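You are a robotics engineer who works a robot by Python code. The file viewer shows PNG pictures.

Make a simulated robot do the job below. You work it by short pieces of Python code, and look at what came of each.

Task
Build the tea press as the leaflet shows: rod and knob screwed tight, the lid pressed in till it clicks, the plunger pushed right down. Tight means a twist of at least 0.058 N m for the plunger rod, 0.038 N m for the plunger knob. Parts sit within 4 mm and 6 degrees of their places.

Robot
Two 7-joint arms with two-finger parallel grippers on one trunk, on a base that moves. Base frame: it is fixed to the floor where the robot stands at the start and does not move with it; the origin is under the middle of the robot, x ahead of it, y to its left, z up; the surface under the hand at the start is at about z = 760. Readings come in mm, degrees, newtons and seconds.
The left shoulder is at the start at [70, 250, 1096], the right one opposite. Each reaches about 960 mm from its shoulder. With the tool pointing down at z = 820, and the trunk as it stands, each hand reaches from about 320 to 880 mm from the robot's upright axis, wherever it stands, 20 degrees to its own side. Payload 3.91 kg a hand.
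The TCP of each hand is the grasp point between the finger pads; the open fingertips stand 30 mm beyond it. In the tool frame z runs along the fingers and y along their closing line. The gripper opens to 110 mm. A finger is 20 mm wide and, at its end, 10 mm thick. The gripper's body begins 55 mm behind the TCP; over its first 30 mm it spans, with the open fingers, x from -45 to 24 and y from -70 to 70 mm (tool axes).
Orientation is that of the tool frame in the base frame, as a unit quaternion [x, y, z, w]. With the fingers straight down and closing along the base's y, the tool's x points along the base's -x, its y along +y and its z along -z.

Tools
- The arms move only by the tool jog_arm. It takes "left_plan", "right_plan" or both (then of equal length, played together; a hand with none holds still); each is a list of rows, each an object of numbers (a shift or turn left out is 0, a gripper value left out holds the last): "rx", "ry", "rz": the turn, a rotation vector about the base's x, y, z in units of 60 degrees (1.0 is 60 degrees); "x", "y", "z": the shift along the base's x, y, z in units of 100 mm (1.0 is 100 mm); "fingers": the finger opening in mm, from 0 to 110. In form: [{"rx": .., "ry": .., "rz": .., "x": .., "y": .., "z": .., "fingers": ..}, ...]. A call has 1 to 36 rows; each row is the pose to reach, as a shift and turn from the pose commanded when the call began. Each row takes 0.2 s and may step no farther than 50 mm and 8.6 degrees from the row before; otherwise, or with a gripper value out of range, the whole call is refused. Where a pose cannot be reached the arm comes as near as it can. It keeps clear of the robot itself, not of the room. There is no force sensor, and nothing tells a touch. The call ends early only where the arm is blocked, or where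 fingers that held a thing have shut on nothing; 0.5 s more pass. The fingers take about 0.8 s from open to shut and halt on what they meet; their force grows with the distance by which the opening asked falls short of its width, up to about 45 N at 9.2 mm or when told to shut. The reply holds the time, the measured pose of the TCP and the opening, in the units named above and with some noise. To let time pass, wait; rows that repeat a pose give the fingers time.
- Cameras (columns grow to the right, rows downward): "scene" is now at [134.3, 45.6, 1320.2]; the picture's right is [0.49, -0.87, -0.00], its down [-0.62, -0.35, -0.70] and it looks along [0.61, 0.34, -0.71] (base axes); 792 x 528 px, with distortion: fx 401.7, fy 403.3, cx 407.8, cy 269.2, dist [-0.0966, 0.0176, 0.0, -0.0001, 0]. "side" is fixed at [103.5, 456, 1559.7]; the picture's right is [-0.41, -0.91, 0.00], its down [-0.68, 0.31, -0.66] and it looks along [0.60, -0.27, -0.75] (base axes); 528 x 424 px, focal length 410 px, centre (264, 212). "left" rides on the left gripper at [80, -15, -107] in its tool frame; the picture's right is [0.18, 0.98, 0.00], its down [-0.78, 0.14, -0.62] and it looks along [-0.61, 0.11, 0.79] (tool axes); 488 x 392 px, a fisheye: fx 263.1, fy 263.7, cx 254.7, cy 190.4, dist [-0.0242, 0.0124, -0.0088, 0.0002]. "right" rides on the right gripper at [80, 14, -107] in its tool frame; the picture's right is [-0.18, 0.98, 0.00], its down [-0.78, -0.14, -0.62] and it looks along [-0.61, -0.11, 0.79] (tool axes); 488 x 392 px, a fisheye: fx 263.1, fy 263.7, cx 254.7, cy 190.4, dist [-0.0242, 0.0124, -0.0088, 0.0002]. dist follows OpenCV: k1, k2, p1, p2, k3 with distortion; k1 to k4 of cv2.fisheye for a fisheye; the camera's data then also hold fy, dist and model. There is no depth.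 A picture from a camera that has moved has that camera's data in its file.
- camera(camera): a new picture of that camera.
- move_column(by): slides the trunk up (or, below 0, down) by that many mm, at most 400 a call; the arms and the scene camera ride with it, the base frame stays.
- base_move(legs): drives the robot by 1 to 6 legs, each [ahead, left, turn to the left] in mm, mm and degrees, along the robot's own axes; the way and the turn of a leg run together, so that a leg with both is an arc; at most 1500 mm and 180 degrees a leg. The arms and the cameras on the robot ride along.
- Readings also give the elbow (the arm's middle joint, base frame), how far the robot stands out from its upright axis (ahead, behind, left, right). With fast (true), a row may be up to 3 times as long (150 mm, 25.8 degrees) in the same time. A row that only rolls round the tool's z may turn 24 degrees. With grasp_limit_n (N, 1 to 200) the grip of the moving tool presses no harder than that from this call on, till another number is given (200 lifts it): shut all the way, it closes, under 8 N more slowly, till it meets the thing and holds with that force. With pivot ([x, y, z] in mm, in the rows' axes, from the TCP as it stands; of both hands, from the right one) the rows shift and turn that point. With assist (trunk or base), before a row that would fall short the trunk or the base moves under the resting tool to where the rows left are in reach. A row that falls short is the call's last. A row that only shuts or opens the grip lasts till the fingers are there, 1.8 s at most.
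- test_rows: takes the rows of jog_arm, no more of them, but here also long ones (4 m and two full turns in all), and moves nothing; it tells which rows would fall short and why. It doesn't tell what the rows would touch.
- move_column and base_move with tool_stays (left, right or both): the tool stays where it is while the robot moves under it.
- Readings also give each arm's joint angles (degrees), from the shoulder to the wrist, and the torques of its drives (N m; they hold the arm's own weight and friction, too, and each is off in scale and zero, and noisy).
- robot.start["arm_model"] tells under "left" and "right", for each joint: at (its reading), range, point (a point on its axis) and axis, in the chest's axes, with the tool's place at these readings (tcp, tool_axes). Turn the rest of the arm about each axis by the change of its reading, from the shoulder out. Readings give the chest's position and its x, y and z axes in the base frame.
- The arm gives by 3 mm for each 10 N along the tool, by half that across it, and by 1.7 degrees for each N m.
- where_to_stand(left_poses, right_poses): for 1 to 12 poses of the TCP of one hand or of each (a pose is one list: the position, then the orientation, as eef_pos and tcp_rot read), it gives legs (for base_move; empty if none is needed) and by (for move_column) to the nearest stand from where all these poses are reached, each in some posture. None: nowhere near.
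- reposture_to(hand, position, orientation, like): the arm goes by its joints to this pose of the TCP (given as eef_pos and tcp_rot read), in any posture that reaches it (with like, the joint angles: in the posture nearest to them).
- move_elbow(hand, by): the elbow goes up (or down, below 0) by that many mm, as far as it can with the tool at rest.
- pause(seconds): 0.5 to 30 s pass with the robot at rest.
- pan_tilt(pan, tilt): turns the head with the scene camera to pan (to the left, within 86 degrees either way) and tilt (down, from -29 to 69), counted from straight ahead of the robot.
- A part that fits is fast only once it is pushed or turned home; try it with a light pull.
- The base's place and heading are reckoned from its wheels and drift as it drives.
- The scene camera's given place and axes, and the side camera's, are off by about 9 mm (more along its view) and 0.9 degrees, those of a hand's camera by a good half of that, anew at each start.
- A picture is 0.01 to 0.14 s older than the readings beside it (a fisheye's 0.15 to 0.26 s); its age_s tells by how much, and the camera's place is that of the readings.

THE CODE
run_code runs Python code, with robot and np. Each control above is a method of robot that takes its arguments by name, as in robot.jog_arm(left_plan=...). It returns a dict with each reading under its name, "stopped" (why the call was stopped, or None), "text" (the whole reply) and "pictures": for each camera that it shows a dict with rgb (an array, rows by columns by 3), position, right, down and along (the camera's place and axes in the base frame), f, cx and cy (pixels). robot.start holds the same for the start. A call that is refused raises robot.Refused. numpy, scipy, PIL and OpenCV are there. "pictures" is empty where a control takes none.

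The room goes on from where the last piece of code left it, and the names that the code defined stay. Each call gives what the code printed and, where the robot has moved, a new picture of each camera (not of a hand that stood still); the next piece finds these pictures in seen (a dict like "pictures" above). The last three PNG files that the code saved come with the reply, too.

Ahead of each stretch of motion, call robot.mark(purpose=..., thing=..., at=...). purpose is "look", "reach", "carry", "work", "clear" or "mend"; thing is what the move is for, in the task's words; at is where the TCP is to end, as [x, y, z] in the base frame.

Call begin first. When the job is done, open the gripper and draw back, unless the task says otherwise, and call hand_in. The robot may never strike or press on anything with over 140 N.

Request:
begin()

```text
The code runs in /workdir/runs/start0.
time: 0.0
left_eef_pos: [537.7, 354.0, 1041.3]
left_tcp_rot: [0.0, 1.0, -0.001, 0.0]
left_gripper_width: 110.1
left_joint angles: [81.7, 58.9, -57.7, 106.5, 93.0, -115.2, 47.0]
left_joint torques: [17.67, 1.5, 7.73, 2.48, -0.03, -0.21, 0.13]
left_elbow: [290.6, 584.4, 1073.4]
right_eef_pos: [667.4, -55.2, 1057.1]
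right_tcp_rot: [0.0, 1.0, -0.001, 0.0]
right_gripper_width: 110.0
right_joint angles: [96.2, 16.6, -76.2, 73.3, -88.8, 106.5, -122.4]
right_joint torques: [29.75, -0.7, 10.89, -0.23, 0.02, 0.04, -0.17]
right_elbow: [456.5, -350.9, 1141.7]
trunk travel left (down, up): [-531.0, 409.0]
robot x, y, heading: [-0.5, 0.5, 0.1]
stands out: [722.0, 290.0, 669.0, 426.0]
chest position: [5.5, 1.7, 1096.5]
chest axes: [[1.0, 0.0, -0.0043], [0.0, 1.0, -0.0012], [0.0043, 0.0012, 1.0]]
head pan, tilt: [29.2, 45.2]
at 0 s; pictures: scene, right, left, side
```

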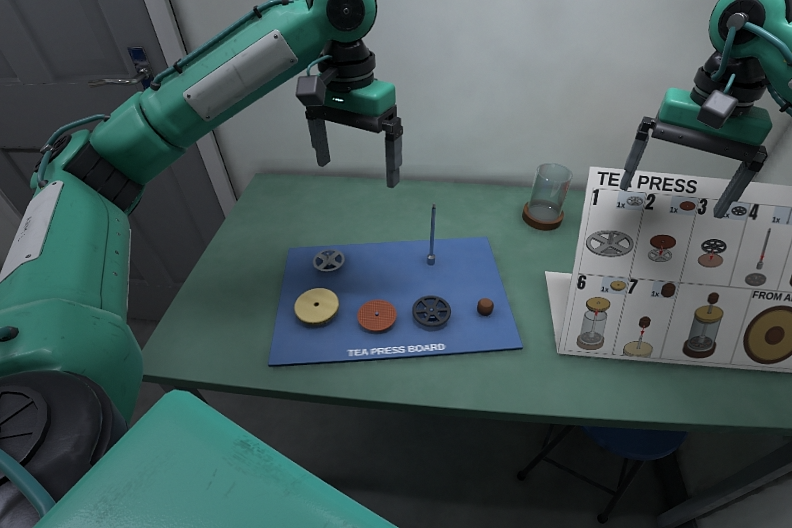

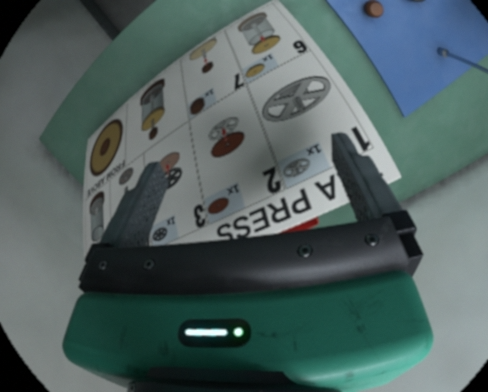

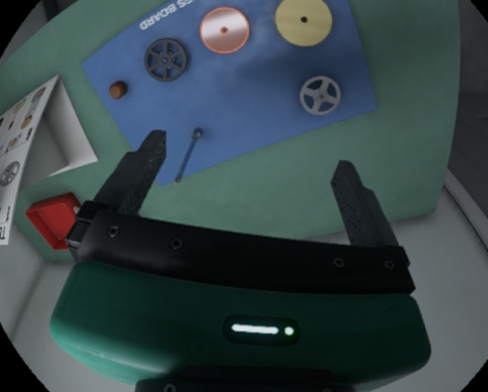

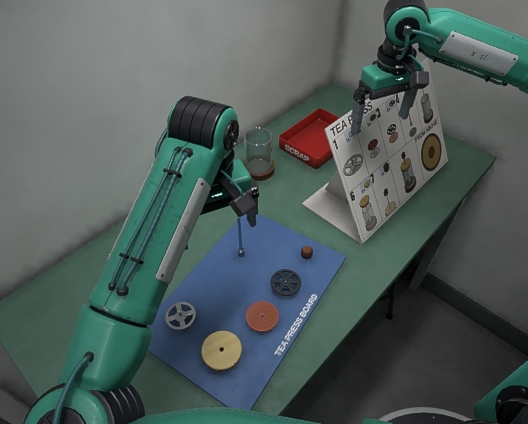

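```python
from PIL import Image
import cv2, json
S=robot.start
print(S.keys())
for k,v in S['pictures'].items():
    print(k,{a:(b if a!='rgb' else b.shape) for a,b in v.items()})
print(S['arm_model'])
def crop(p,box,scale,name):
    rgb=p['rgb'] if isinstance(p,dict) else p
    im=Image.fromarray(np.asarray(rgb).astype(np.uint8)).crop(box)
    im=im.resize((int(im.width*scale),int(im.height*scale)),Image.BICUBIC); im.save(name)
crop(S['pictures']['scene'],(540,150,792,390),4,'a.png')
crop(S['pictures']['scene'],(260,150,580,380),4,'b.png')
crop(S['pictures']['right'],(60,0,420,260),3,'c.png')
```

```text
dict_keys(['stopped', 'text', 'time', 'left_eef_pos', 'left_tcp_rot', 'left_gripper_width', 'left_joint angles', 'left_joint torques', 'left_elbow', 'right_eef_pos', 'right_tcp_rot', 'right_gripper_width', 'right_joint angles', 'right_joint torques', 'right_elbow', 'trunk travel left (down, up)', 'robot x, y, heading', 'stands out', 'chest position', 'chest axes', 'head pan, tilt', 'pictures', 'arm_model'])
scene {'position': array([ 134.3,   45.6, 1320.2]), 'right': array([ 0.4878, -0.8729, -0.001 ]), 'down': array([-0.6225, -0.347 , -0.7015]), 'along': array([ 0.612 ,  0.3429, -0.7127]), 'f': 401.7, 'cx': 407.8, 'cy': 269.2, 'fy': 403.3, 'dist': array([-0.0966,  0.0176,  0.    , -0.0001,  0.    ]), 'model': 'radial', 'age_s': 0.033, 'rgb': (528, 792, 3)}
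right {'position': array([ 588.3,  -41.8, 1164.5]), 'right': array([ 1.790e-01,  9.839e-01, -6.000e-04]), 'down': array([ 0.7747, -0.1405,  0.6166]), 'along': array([ 0.6064, -0.1108, -0.7873]), 'f': 263.1, 'cx': 254.7, 'cy': 190.4, 'fy': 263.7, 'dist': array([-0.0242,  0.0124, -0.0088,  0.0002]), 'model': 'fisheye', 'age_s': 0.225, 'rgb': (392, 488, 3)}
left {'position': array([ 457.3,  339.7, 1148.2]), 'right': array([-1.771e-01,  9.842e-01,  2.000e-04]), 'down': array([0.7768, 0.1397, 0.6141]), 'along': array([ 0.6043,  0.1088, -0.7892]), 'f': 263.1, 'cx': 254.7, 'cy': 190.4, 'fy': 263.7, 'dist': array([-0.0242,  0.0124, -0.0088,  0.0002]), 'model': 'fisheye', 'age_s': 0.206, 'rgb': (392, 488, 3)}
side {'position': array([ 103.5,  456. , 1559.7]), 'right': array([-0.4104, -0.9119,  0.    ]), 'down': array([-0.6825,  0.3071, -0.6633]), 'along': array([ 0.6049, -0.2722, -0.7484]), 'f': 410.1, 'cx': 264.0, 'cy': 212.0, 'age_s': 0.035, 'rgb': (424, 528, 3)}
{'left': {'at': [81.69, 58.9, -57.69, 106.52, 92.96, -115.22, 47.03], 'range': [[-66.0, 170.0], [-23.0, 147.0], [-147.0, 147.0], [2.0, 144.0], [-164.0, 164.0], [-115.0, 115.0], [-172.0, 172.0]], 'point': [[65.3, 173.1, 0.8], [65.3, 248.7, 0.9], [126.7, 351.5, -7.7], [285.7, 582.5, -19.1], [372.6, 518.0, 32.8], [527.0, 351.3, 141.0], [527.4, 351.4, 86.0]], 'axis': [[0.0, -1.0, -0.0012], [0.1403, -0.0012, 0.9901], [-0.5113, -0.8564, 0.0714], [0.3346, -0.275, -0.9014], [-0.6135, 0.6625, -0.4298], [-0.7316, -0.6817, -0.0064], [-0.0075, -0.0014, 1.0]], 'slides': [False, False, False, False, False, False, False], 'tcp': [528.4, 351.6, -49.0], 'tool_axes': [[-1.0, 0.0, -0.0075], [-0.0001, 1.0, 0.0014], [0.0075, 0.0014, -1.0]]}, 'right': {'at': [96.21, 16.63, -76.15, 73.33, -88.82, 106.54, -122.43], 'range': [[-66.0, 170.0], [-23.0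, 147.0], [-147.0, 147.0], [2.0, 144.0], [-164.0, 164.0], [-115.0, 115.0], [-172.0, 172.0]], 'point': [[65.3, -175.7, 0.4], [65.3, -251.3, 0.3], [179.6, -285.6, 13.2], [451.2, -347.2, 48.7], [528.6, -262.3, 83.5], [657.4, -58.8, 156.3], [657.8, -58.7, 101.3]], 'axis': [[0.0, -1.0, -0.0012], [0.1124, 0.0012, -0.9937], [0.9521, -0.2863, 0.1074], [-0.1772, -0.2305, 0.9568], [0.5118, 0.8088, 0.2896], [-0.8441, 0.5362, -0.0056], [0.0075, 0.0013, -1.0]], 'slides': [False, False, False, False, False, False, False], 'tcp': [658.8, -58.5, -33.7], 'tool_axes': [[-1.0, 0.0, -0.0075], [-0.0001, 1.0, 0.0013], [0.0075, 0.0013, -1.0]]}}
at 0 s; pictures: a.png, b.png, c.png
```

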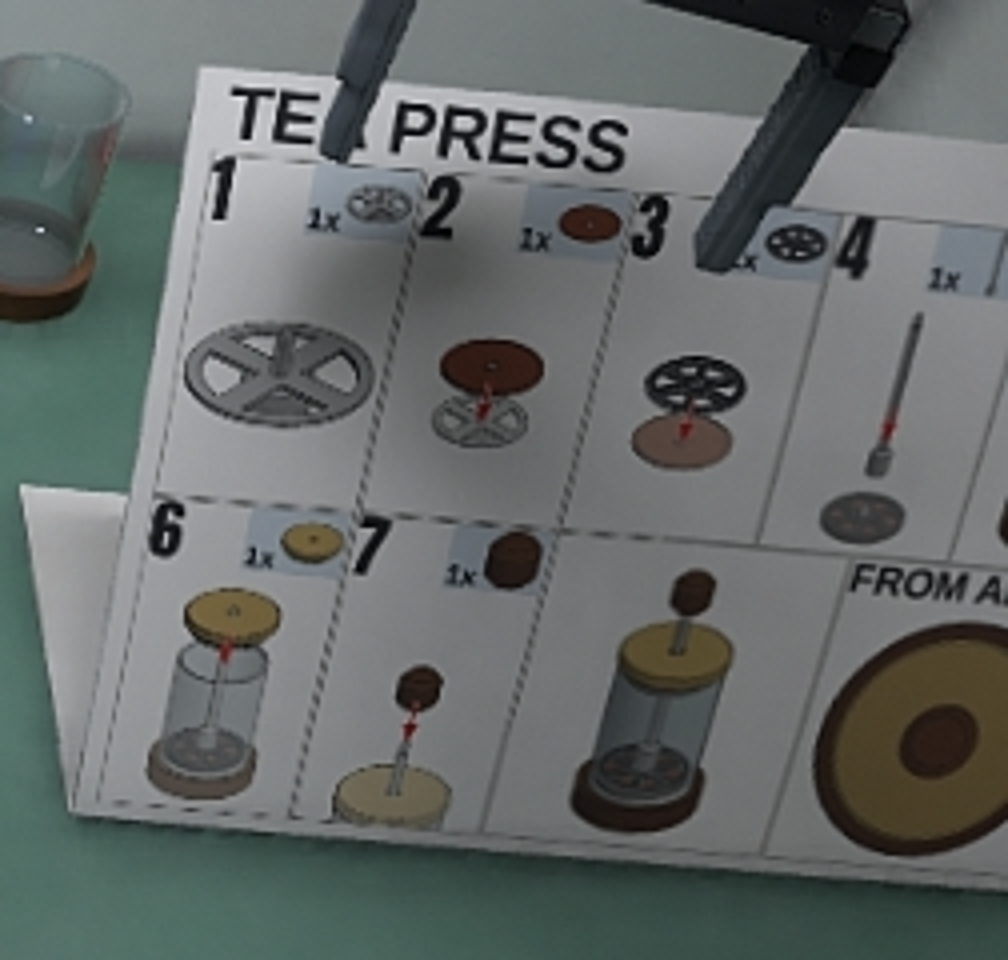

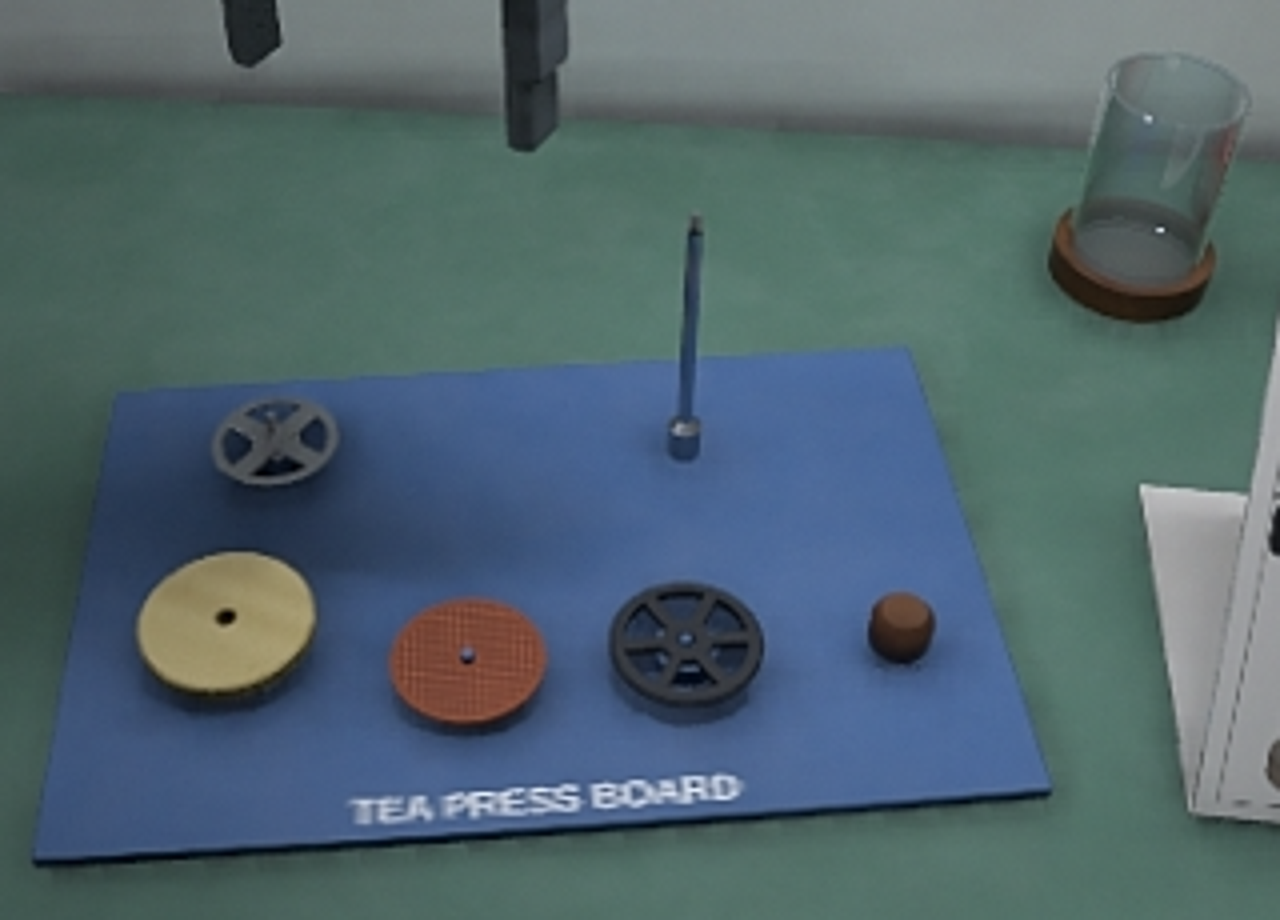

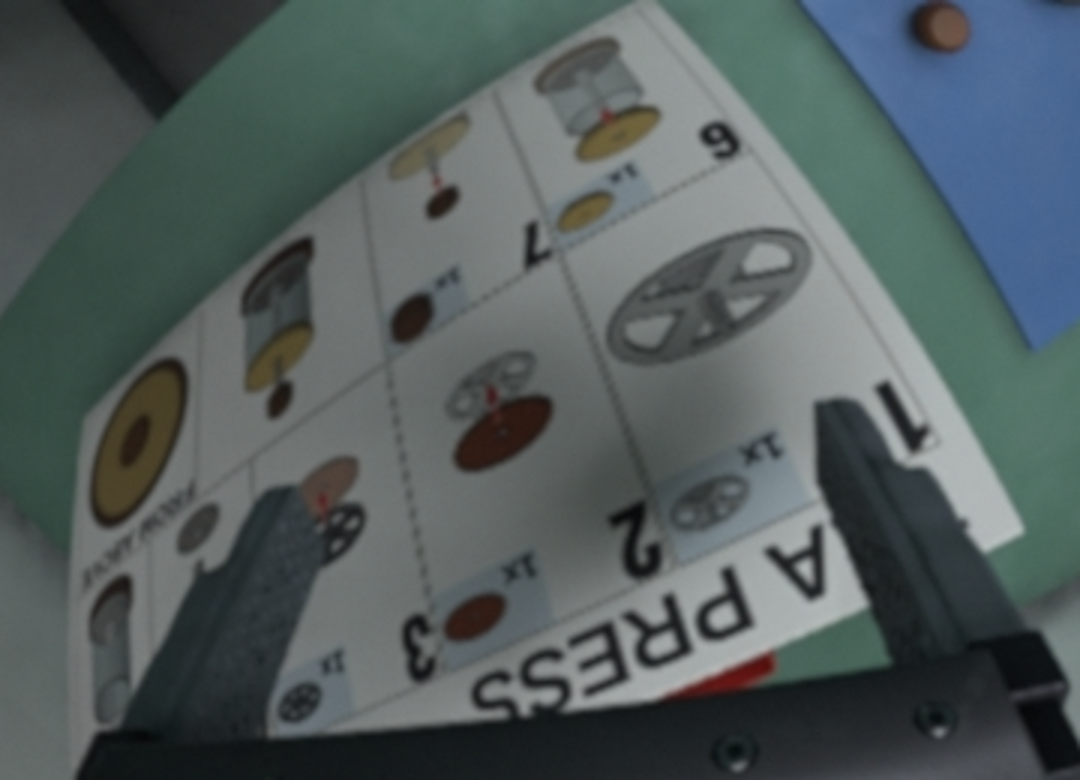

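```python
def avg(cam,n=8):
    ps=[robot.camera(camera=cam)['pictures'][cam] for _ in range(n)]
    p=dict(ps[-1]); p['rgb']=np.mean([q['rgb'].astype(float) for q in ps],0)
    for k in ['position','right','down','along']:
        p[k]=np.mean([q[k] for q in ps],0)
    return p
def crop(p,box,scale,name,gamma=1.0,grid=0):
    rgb=p['rgb'] if isinstance(p,dict) else p
    a=np.asarray(rgb).astype(np.float32)[box[1]:box[3],box[0]:box[2]]
    a=cv2.resize(a,None,fx=scale,fy=scale,interpolation=cv2.INTER_CUBIC)
    a=(255*(np.clip(a,0,255)/255)**gamma).astype(np.uint8).copy()
    if grid:
        for x in range((box[0]//grid+1)*grid,box[2],grid):
            X=int((x-box[0]+.5)*scale); cv2.line(a,(X,0),(X,8),(255,255,0),1); cv2.putText(a,str(x),(X-12,20),0,0.4,(255,255,0),1)
        for y in range((box[1]//grid+1)*grid,box[3],grid):
            Y=int((y-box[1]+.5)*scale); cv2.line(a,(0,Y),(8,Y),(255,255,0),1); cv2.putText(a,str(y),(10,Y+4),0,0.4,(255,255,0),1)
    if name: Image.fromarray(a).save(name)
    return a
P0={c:avg(c) for c in ['scene','side','left','right']}
crop(P0['side'],(290,50,470,250),6,'a.png',0.8)
crop(P0['side'],(150,200,350,390),6,'b.png',0.8,20)
crop(P0['left'],(90,0,370,200),4.5,'c.png',0.8,20)
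print(robot.camera(camera='side')['text'])
```

```text
taken
at 0 s; pictures: a.png, b.png, c.png
```

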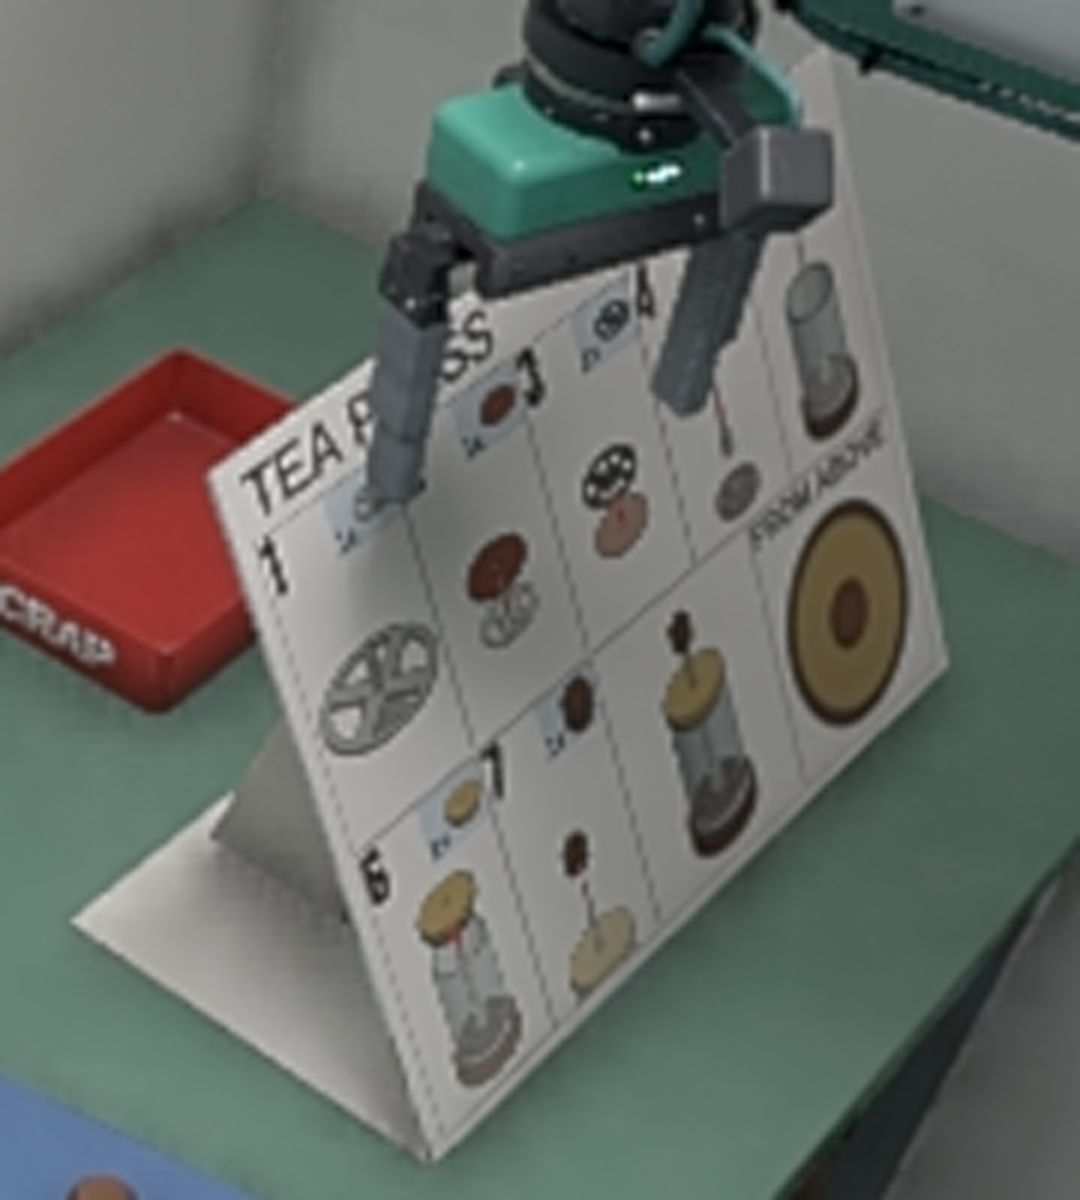

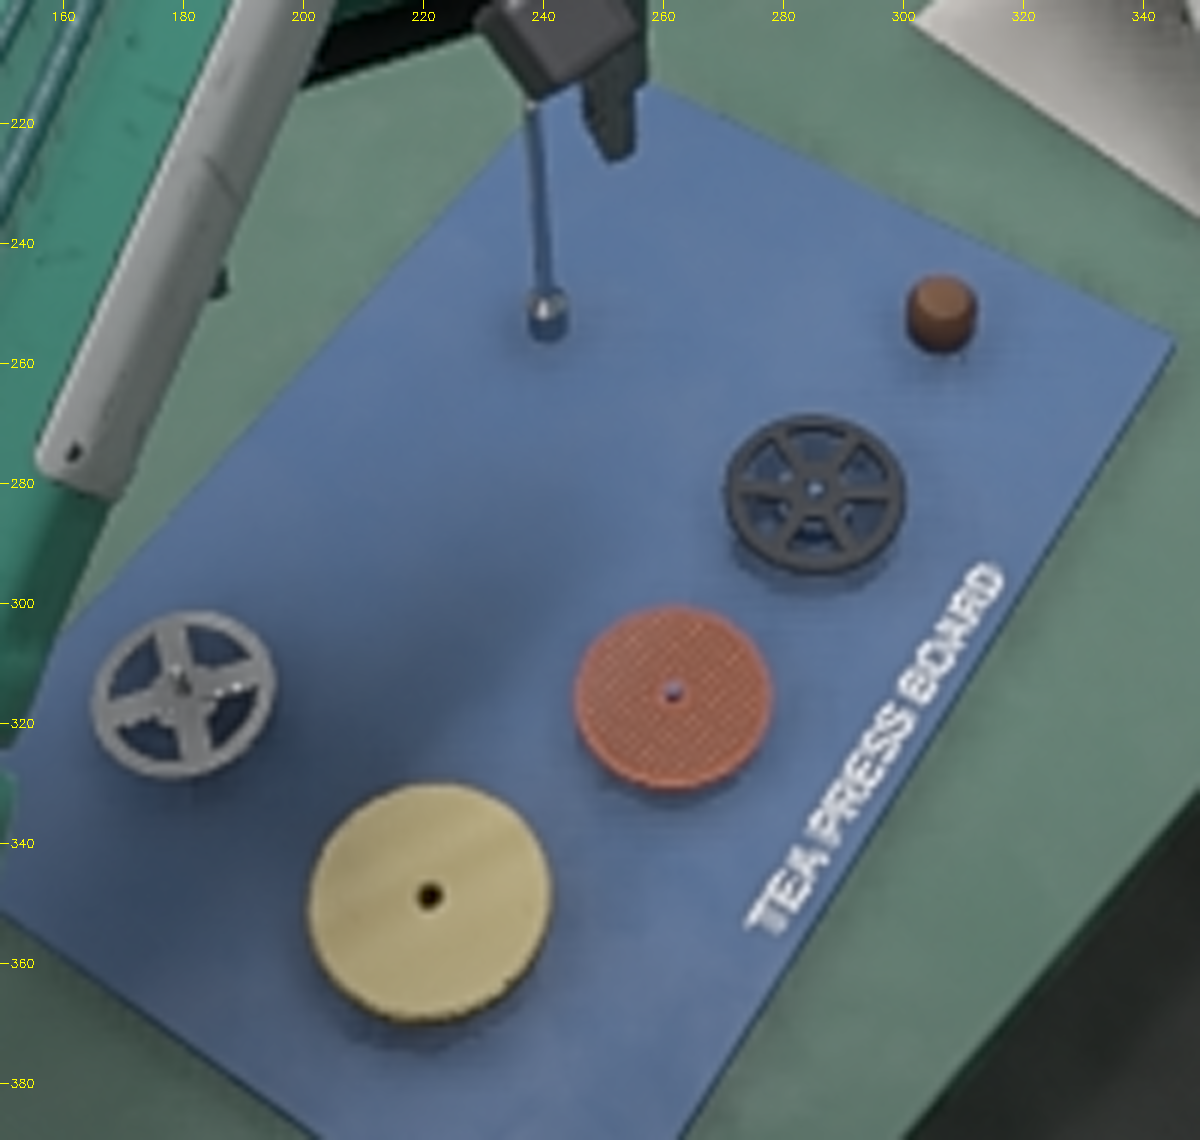

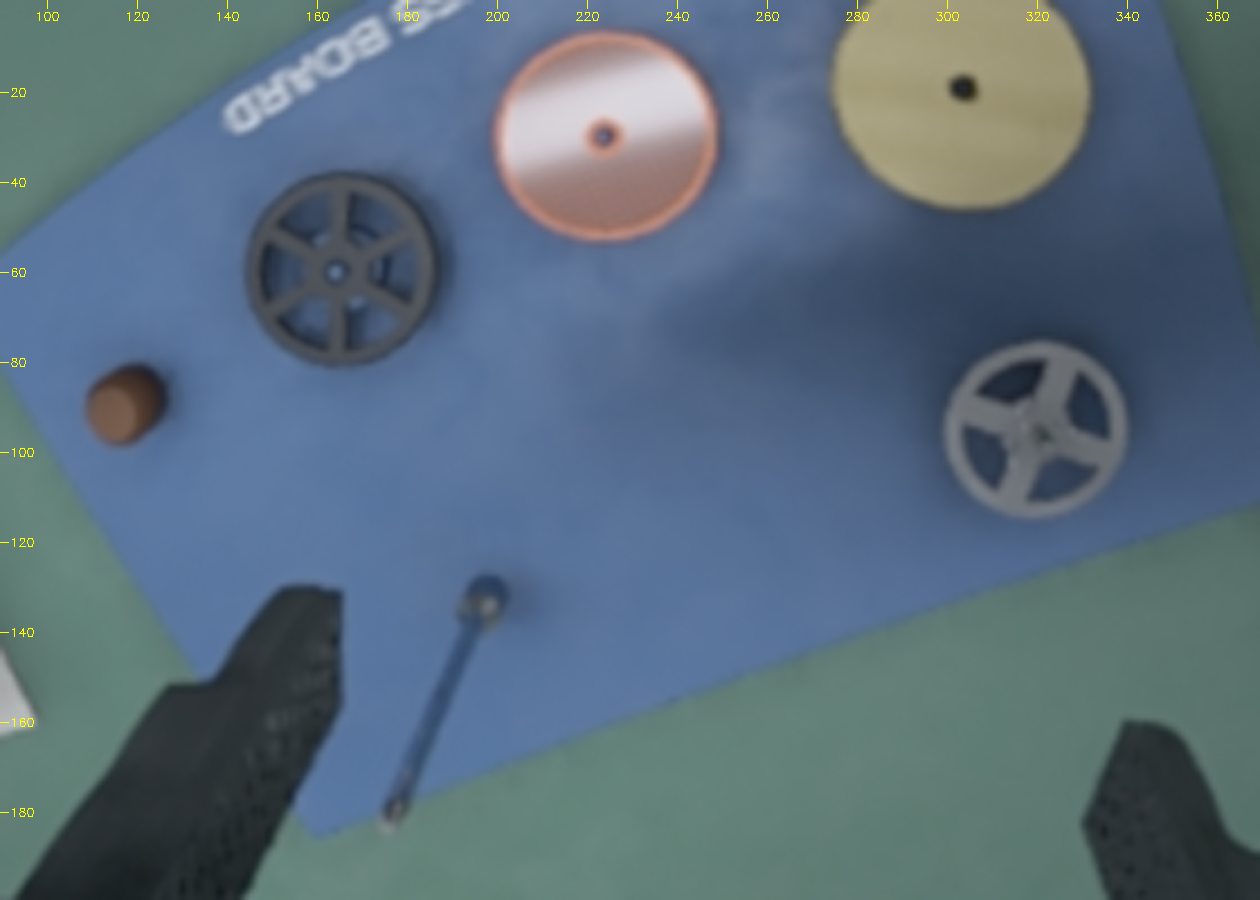

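```python
from scipy.spatial.transform import Rotation as Rot, Slerp
from scipy.optimize import least_squares
np.set_printoptions(precision=2,suppress=True,linewidth=150)
def camR(p):
    R=np.stack([p['right'],p['down'],p['along']],1)
    u,_,vt=np.linalg.svd(R); return u@vt
def proj(p,X):
    X=np.atleast_2d(np.asarray(X,float)); c=(X-p['position'])@camR(p)
    x=c[:,0]/c[:,2]; y=c[:,1]/c[:,2]; m=p.get('model')
    if m=='fisheye':
        rr=np.hypot(c[:,0],c[:,1])+1e-12; th=np.arctan2(rr,c[:,2]); k=p['dist']
        td=th*(1+k[0]*th**2+k[1]*th**4+k[2]*th**6+k[3]*th**8); x=c[:,0]/rr*td; y=c[:,1]/rr*td
    elif m=='radial':
        k1,k2,p1,p2,k3=p['dist']; r2=x*x+y*y; f=1+k1*r2+k2*r2**2+k3*r2**3
        x,y=x*f+2*p1*x*y+p2*(r2+2*x*x), y*f+p1*(r2+2*y*y)+2*p2*x*y
    return np.stack([p['f']*x+p['cx'],p.get('fy',p['f'])*y+p['cy']],1)
def ray(p,uv):
    uv=np.atleast_2d(np.asarray(uv,float)); K=np.array([[p['f'],0,p['cx']],[0,p.get('fy',p['f']),p['cy']],[0,0,1]]); m=p.get('model')
    if m=='fisheye': n=cv2.fisheye.undistortPoints(uv[:,None],K,np.array(p['dist'],float))[:,0]
    elif m=='radial': n=cv2.undistortPointsIter(uv[:,None],K,np.array(p['dist'],float),None,None,(3,50,1e-9))[:,0]
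    else: n=(uv-K[:2,2])/p['f']
    d=np.c_[n,np.ones(len(n))]@camR(p).T
    return d/np.linalg.norm(d,axis=1)[:,None]
def onz(p,uv,z):
    d=ray(p,uv); t=(z-p['position'][2])/d[:,2]; return p['position']+d*t[:,None]
def tri(obs):
    A=np.zeros((3,3)); b=np.zeros(3)
    for p,uv in obs:
        d=ray(p,uv)[0]; M=np.eye(3)-np.outer(d,d); A+=M; b+=M@p['position']
    X=np.linalg.solve(A,b); return X,[ (proj(p,X)[0]-uv).round(1) for p,uv in obs]
crop(P0['scene'],(285,235,405,345),10,'a.png',0.7,10)
crop(P0['scene'],(400,195,510,345),8,'b.png',0.7,10)
a=crop(P0['scene'],(510,155,585,240),9,None,0.7,10); b=crop(P0['side'],(225,110,300,195),9,None,0.7,10)
Image.fromarray(np.hstack([a,b])).save('c.png')
```

```text
at 0 s; pictures: a.png, b.png, c.png
```

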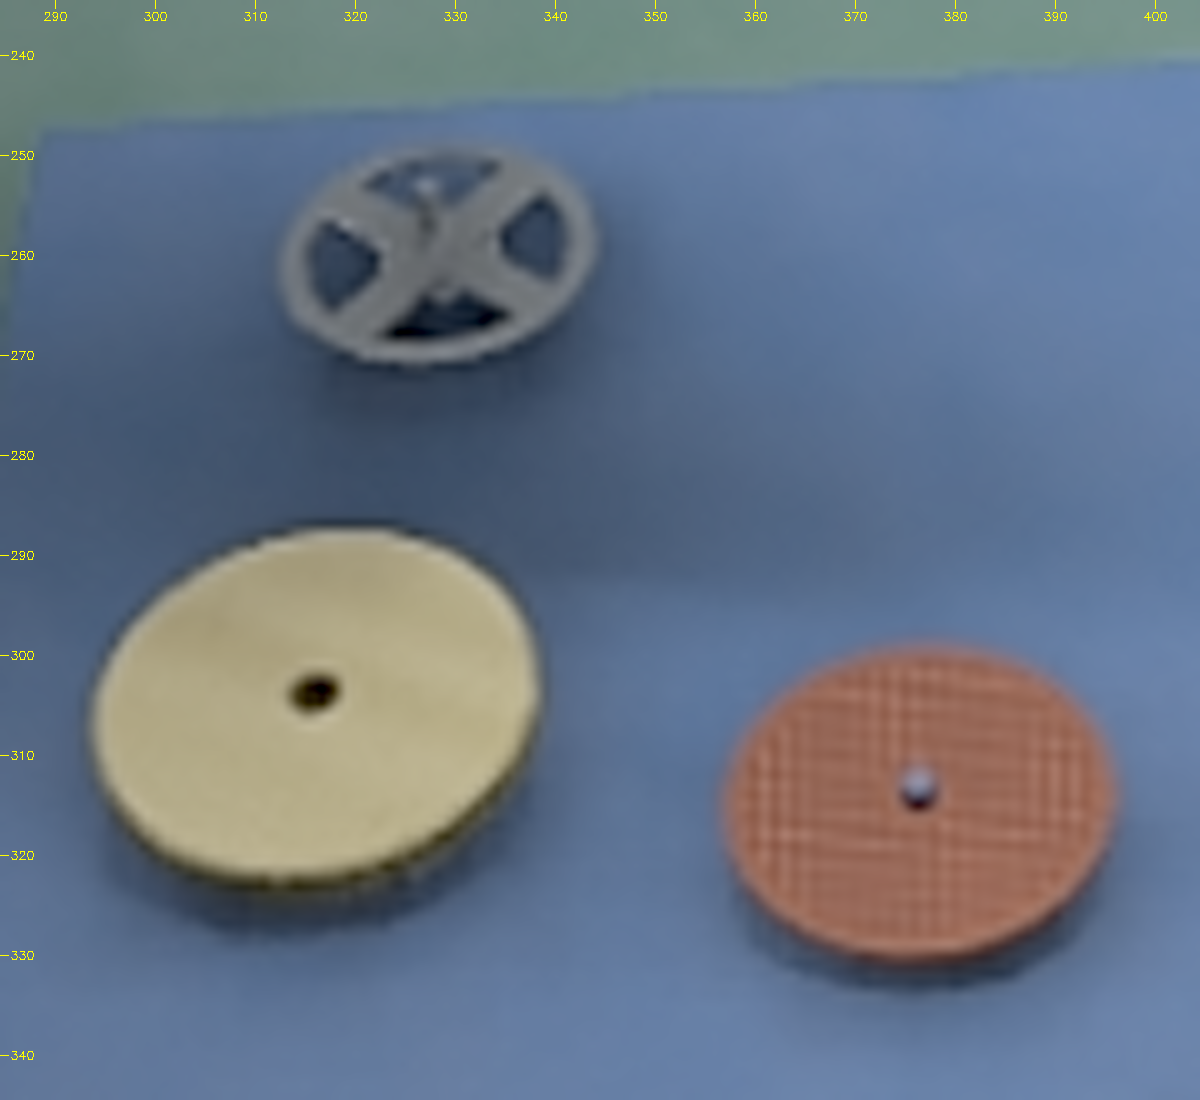

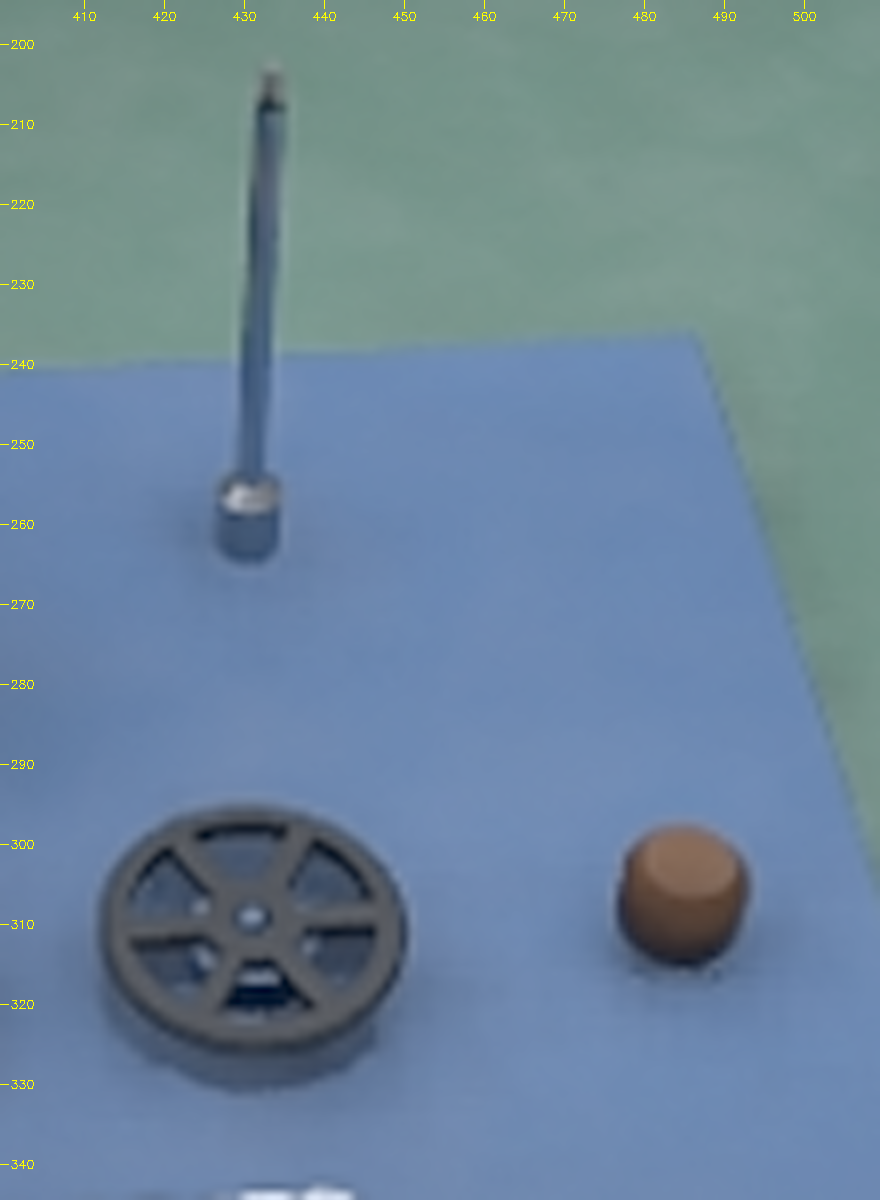

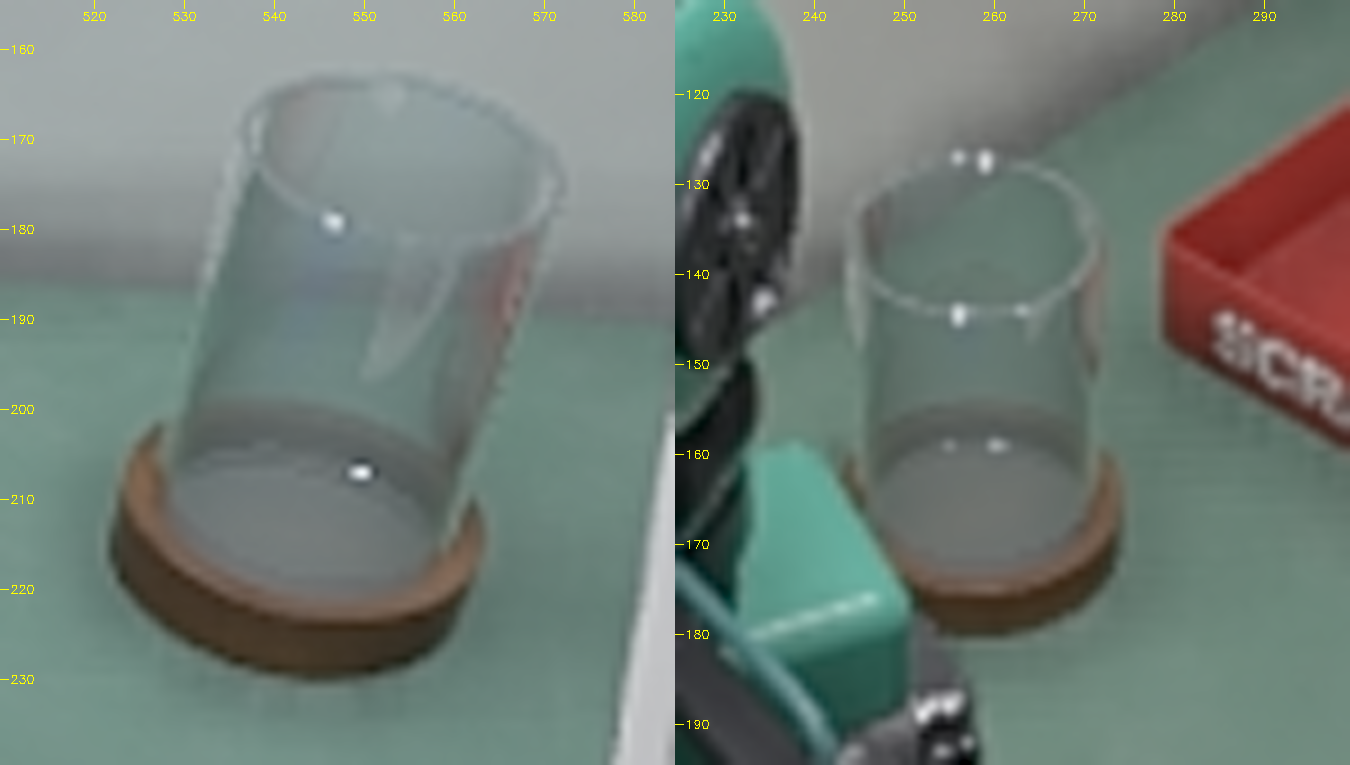

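```python
obs0={
'lid':{'scene':(315.9,303.8),'side':(221.1,348.7),'left':(303.5,19.1)},
'mesh':{'scene':(376.3,313.3),'side':(261.7,314.9),'left':(223.8,29.8)},
'spiral':{'scene':(431,309.3),'side':(285.3,281),'left':(164.2,59.8)},
'cross':{'scene':(328.2,259.5),'side':(180.2,315.0),'left':(319.7,94.9)},
'rodtip':{'scene':(433.5,203.5),'left':(175.7,183)},
'rodbase':{'scene':(430.6,256.3),'side':(240.7,250.5),'left':(196.3,134.5)},
'knob':{'scene':(485.4,302),'side':(306.7,249.3),'left':(114.3,91),'right':(375.5,9.5)},
'rim':{'scene':(554.3,172.3),'side':(257.8,135.7)},
'bFR':{'scene':(486.3,236),'left':(160,185.3),'right':(404.5,116.5)},
'bNR':{'scene':(521.8,347.5),'side':(345.3,256.2),'left':(82,62)},
'bFL':{'scene':(288.5,247.5),'left':(376,109)},
'bNL':{'scene':(268,364.5)},
}
for k,o in obs0.items():
    if len(o)>1:
        X,r=tri([(P0[c],np.array(uv)) for c,uv in o.items()]); print(k,X,r)
    print('    ',{c:onz(P0[c],uv,765)[0] for c,uv in o.items()})
```

```text
lid [442.59 399.87 785.19] [array([0.5, 0.5]), array([-2.2, -0.8]), array([-1.4, -2.4])]
     {'scene': array([454.68, 414.63, 765.  ]), 'side': array([448.03, 394.98, 765.  ]), 'left': array([444.72, 405.91, 765.  ])}
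mesh [477.83 298.83 781.9 ] [array([0.3, 0.8]), array([-2.7, -0.7]), array([-2.3, -2.2])]
     {'scene': array([489.81, 308.22, 765.  ]), 'side': array([482.19, 290.92, 765.  ]), 'left': array([481.68, 300.68, 765.  ])}
spiral [528.41 220.28 785.47] [array([0.5, 0.7]), array([-2.8, -0.2]), array([-2.8, -1.7])]
     {'scene': array([544.53, 228.52, 765.  ]), 'side': array([536.64, 208.44, 765.  ]), 'left': array([534.91, 218.24, 765.  ])}
cross [545.12 450.6  782.44] [array([ 0.7, -0.2]), array([-1.2, -0.5]), array([-0.4, -2. ])]
     {'scene': array([557.36, 464.58, 765.  ]), 'side': array([552.81, 448.42, 765.  ]), 'left': array([552.34, 457.4 , 765.  ])}
rodtip [644.44 280.74 910.8 ] [array([ 0.1, -0.1]), array([ 0.1, -0.1])]
     {'scene': array([825.85, 364.49, 765.  ]), 'left': array([759.63, 244.41, 765.  ])}
rodbase [638.91 278.6  792.13] [array([-0.1, -0. ]), array([-1.8,  0.2]), array([-2.6, -1.1])]
     {'scene': array([664.83, 290.43, 765.  ]), 'side': array([656.51, 268.21, 765.  ]), 'left': array([654.12, 278.36, 765.  ])}
knob [585.97 138.21 784.28] [array([3.5, 3.6]), array([-3.4,  0.1]), array([-2.3,  1.3]), array([ 2.6, -1.9])]
     {'scene': array([607.05, 150.24, 765.  ]), 'side': array([594.9 , 122.66, 765.  ]), 'left': array([590.27, 132.07, 765.  ]), 'right': array([589.14, 142.53, 765.  ])}
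rim [878.96 125.21 898.21] [array([ 1.4, -1.6]), array([-0.3,  1.6])]
     {'scene': array([1104.17,  151.67,  765.  ]), 'side': array([1041.97,   54.75,  765.  ])}
bFR [783.84 210.41 754.02] [array([2.4, 3.1]), array([0.7, 1.8]), array([ 2.9, -0.1])]
     {'scene': array([777.96, 215.33, 765.  ]), 'left': array([770.57, 212.75, 765.  ]), 'right': array([778.41, 197.23, 765.  ])}
bNR [539.73  59.57 767.24] [array([0.2, 2.2]), array([-3.7,  0.9]), array([-4.4,  0.6])]
     {'scene': array([545.3 ,  61.31, 765.  ]), 'side': array([539.64,  49.  , 765.  ]), 'left': array([539.49,  67.63, 765.  ])}
bFL [550.72 562.94 758.84] [array([0.7, 0.1]), array([ 0.8, -0.2])]
     {'scene': array([545.69, 558.76, 765.  ]), 'left': array([549.91, 558.06, 765.  ])}
     {'scene': array([316.85, 403.88, 765.  ])}
at 0 s; pictures: none, as the robot has not moved
```

```python
a=crop(P0['left'],(294,69,346,121),12,None,0.7); b=crop(P0['side'],(159,294,201,336),12*52/42,None,0.8)
Image.fromarray(np.hstack([a,b])).save('a.png')
crop(P0['right'],(60,110,440,310),3.5,'b.png',0.55,20)
crop(P0['scene'],(0,0,792,528),1.7,'c.png',0.5,50)
n=np.array([0.84,0.544]); l=np.array([-0.544,0.84])
for nm,uv,z in [('edge',(145,375),760),('edge',(400,407),760),('edge',(780,428),760),('far',(256,174),760),('far',(580,190),760),('leafl',(557,353),760),('leaflback',(545,272),760),('stool',(630,455),450),('stoolfoot',(520,477),0),('stoolfoot',(602,520),0)]:
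    X=onz(P0['scene'],uv,z)[0]; print(nm,X,X[:2]@n,X[:2]@l)
X=tri([(P0['scene'],np.array((590,167))),(P0['side'],np.array((324.5,129))),(P0['right'],np.array((401,177)))]);print(X,X[0][:2]@n,X[0][:2]@l)
for uv in [(361,244),(448,161),(302,203),(316,168),(279,150),(496,158)]:
    X=onz(P0['side'],uv,760)[0]; print(uv,X,X[:2]@n,X[:2]@l)
```

```text
edge [199.62 569.68 760.  ] 477.5822166131069 369.93941309360304
edge [361.47 186.41 760.  ] 405.0386023309883 -40.05576610012083
edge [ 596.53 -339.04  760.  ] 316.6444082555 -609.3044712373191
far [725.85 831.75 760.  ] 1062.184336654347 303.806125498778
far [1064.82   74.99  760.  ] 935.2432137411372 -516.2703867632798
leafl [566.61   6.2  760.  ] 479.32637906077184 -303.02959011414197
leaflback [739.91  75.9  760.  ] 662.81588266264 -338.75372858404324
stool [ 625.17 -229.98  450.  ] 400.0338349105278 -533.2776329042442
stoolfoot [645.95 -68.96   0.  ] 505.0897244920627 -409.32275924064874
stoolfoot [ 640.51 -330.35    0.  ] 358.3134837385833 -625.9338698277521
(array([ 701.93,   51.45, 1021.63]), [array([6.8, 0.4]), array([-2.7,  0.6]), array([ 5.1, -4.4])]) 617.6068692150217 -338.6307931105184
(361, 244) [557.8   -7.68 760.  ] 464.3714867207781 -309.8941487361639
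(448, 161) [ 710.71 -408.14  760.  ] 374.96733322049226 -729.4646929394705
(302, 203) [737.55  59.93 760.  ] 652.1415589572252 -350.88116032279305
(316, 168) [842.78 -40.89 760.  ] 685.6934089584563 -492.81892472521133
(279, 150) [958.64  21.68 760.  ] 817.0489225680036 -503.2865314698257
(496, 158) [ 663.1  -546.33  760.  ] 259.8001037530321 -819.6419027067361
at 0 s; pictures: a.png, b.png, c.png
```

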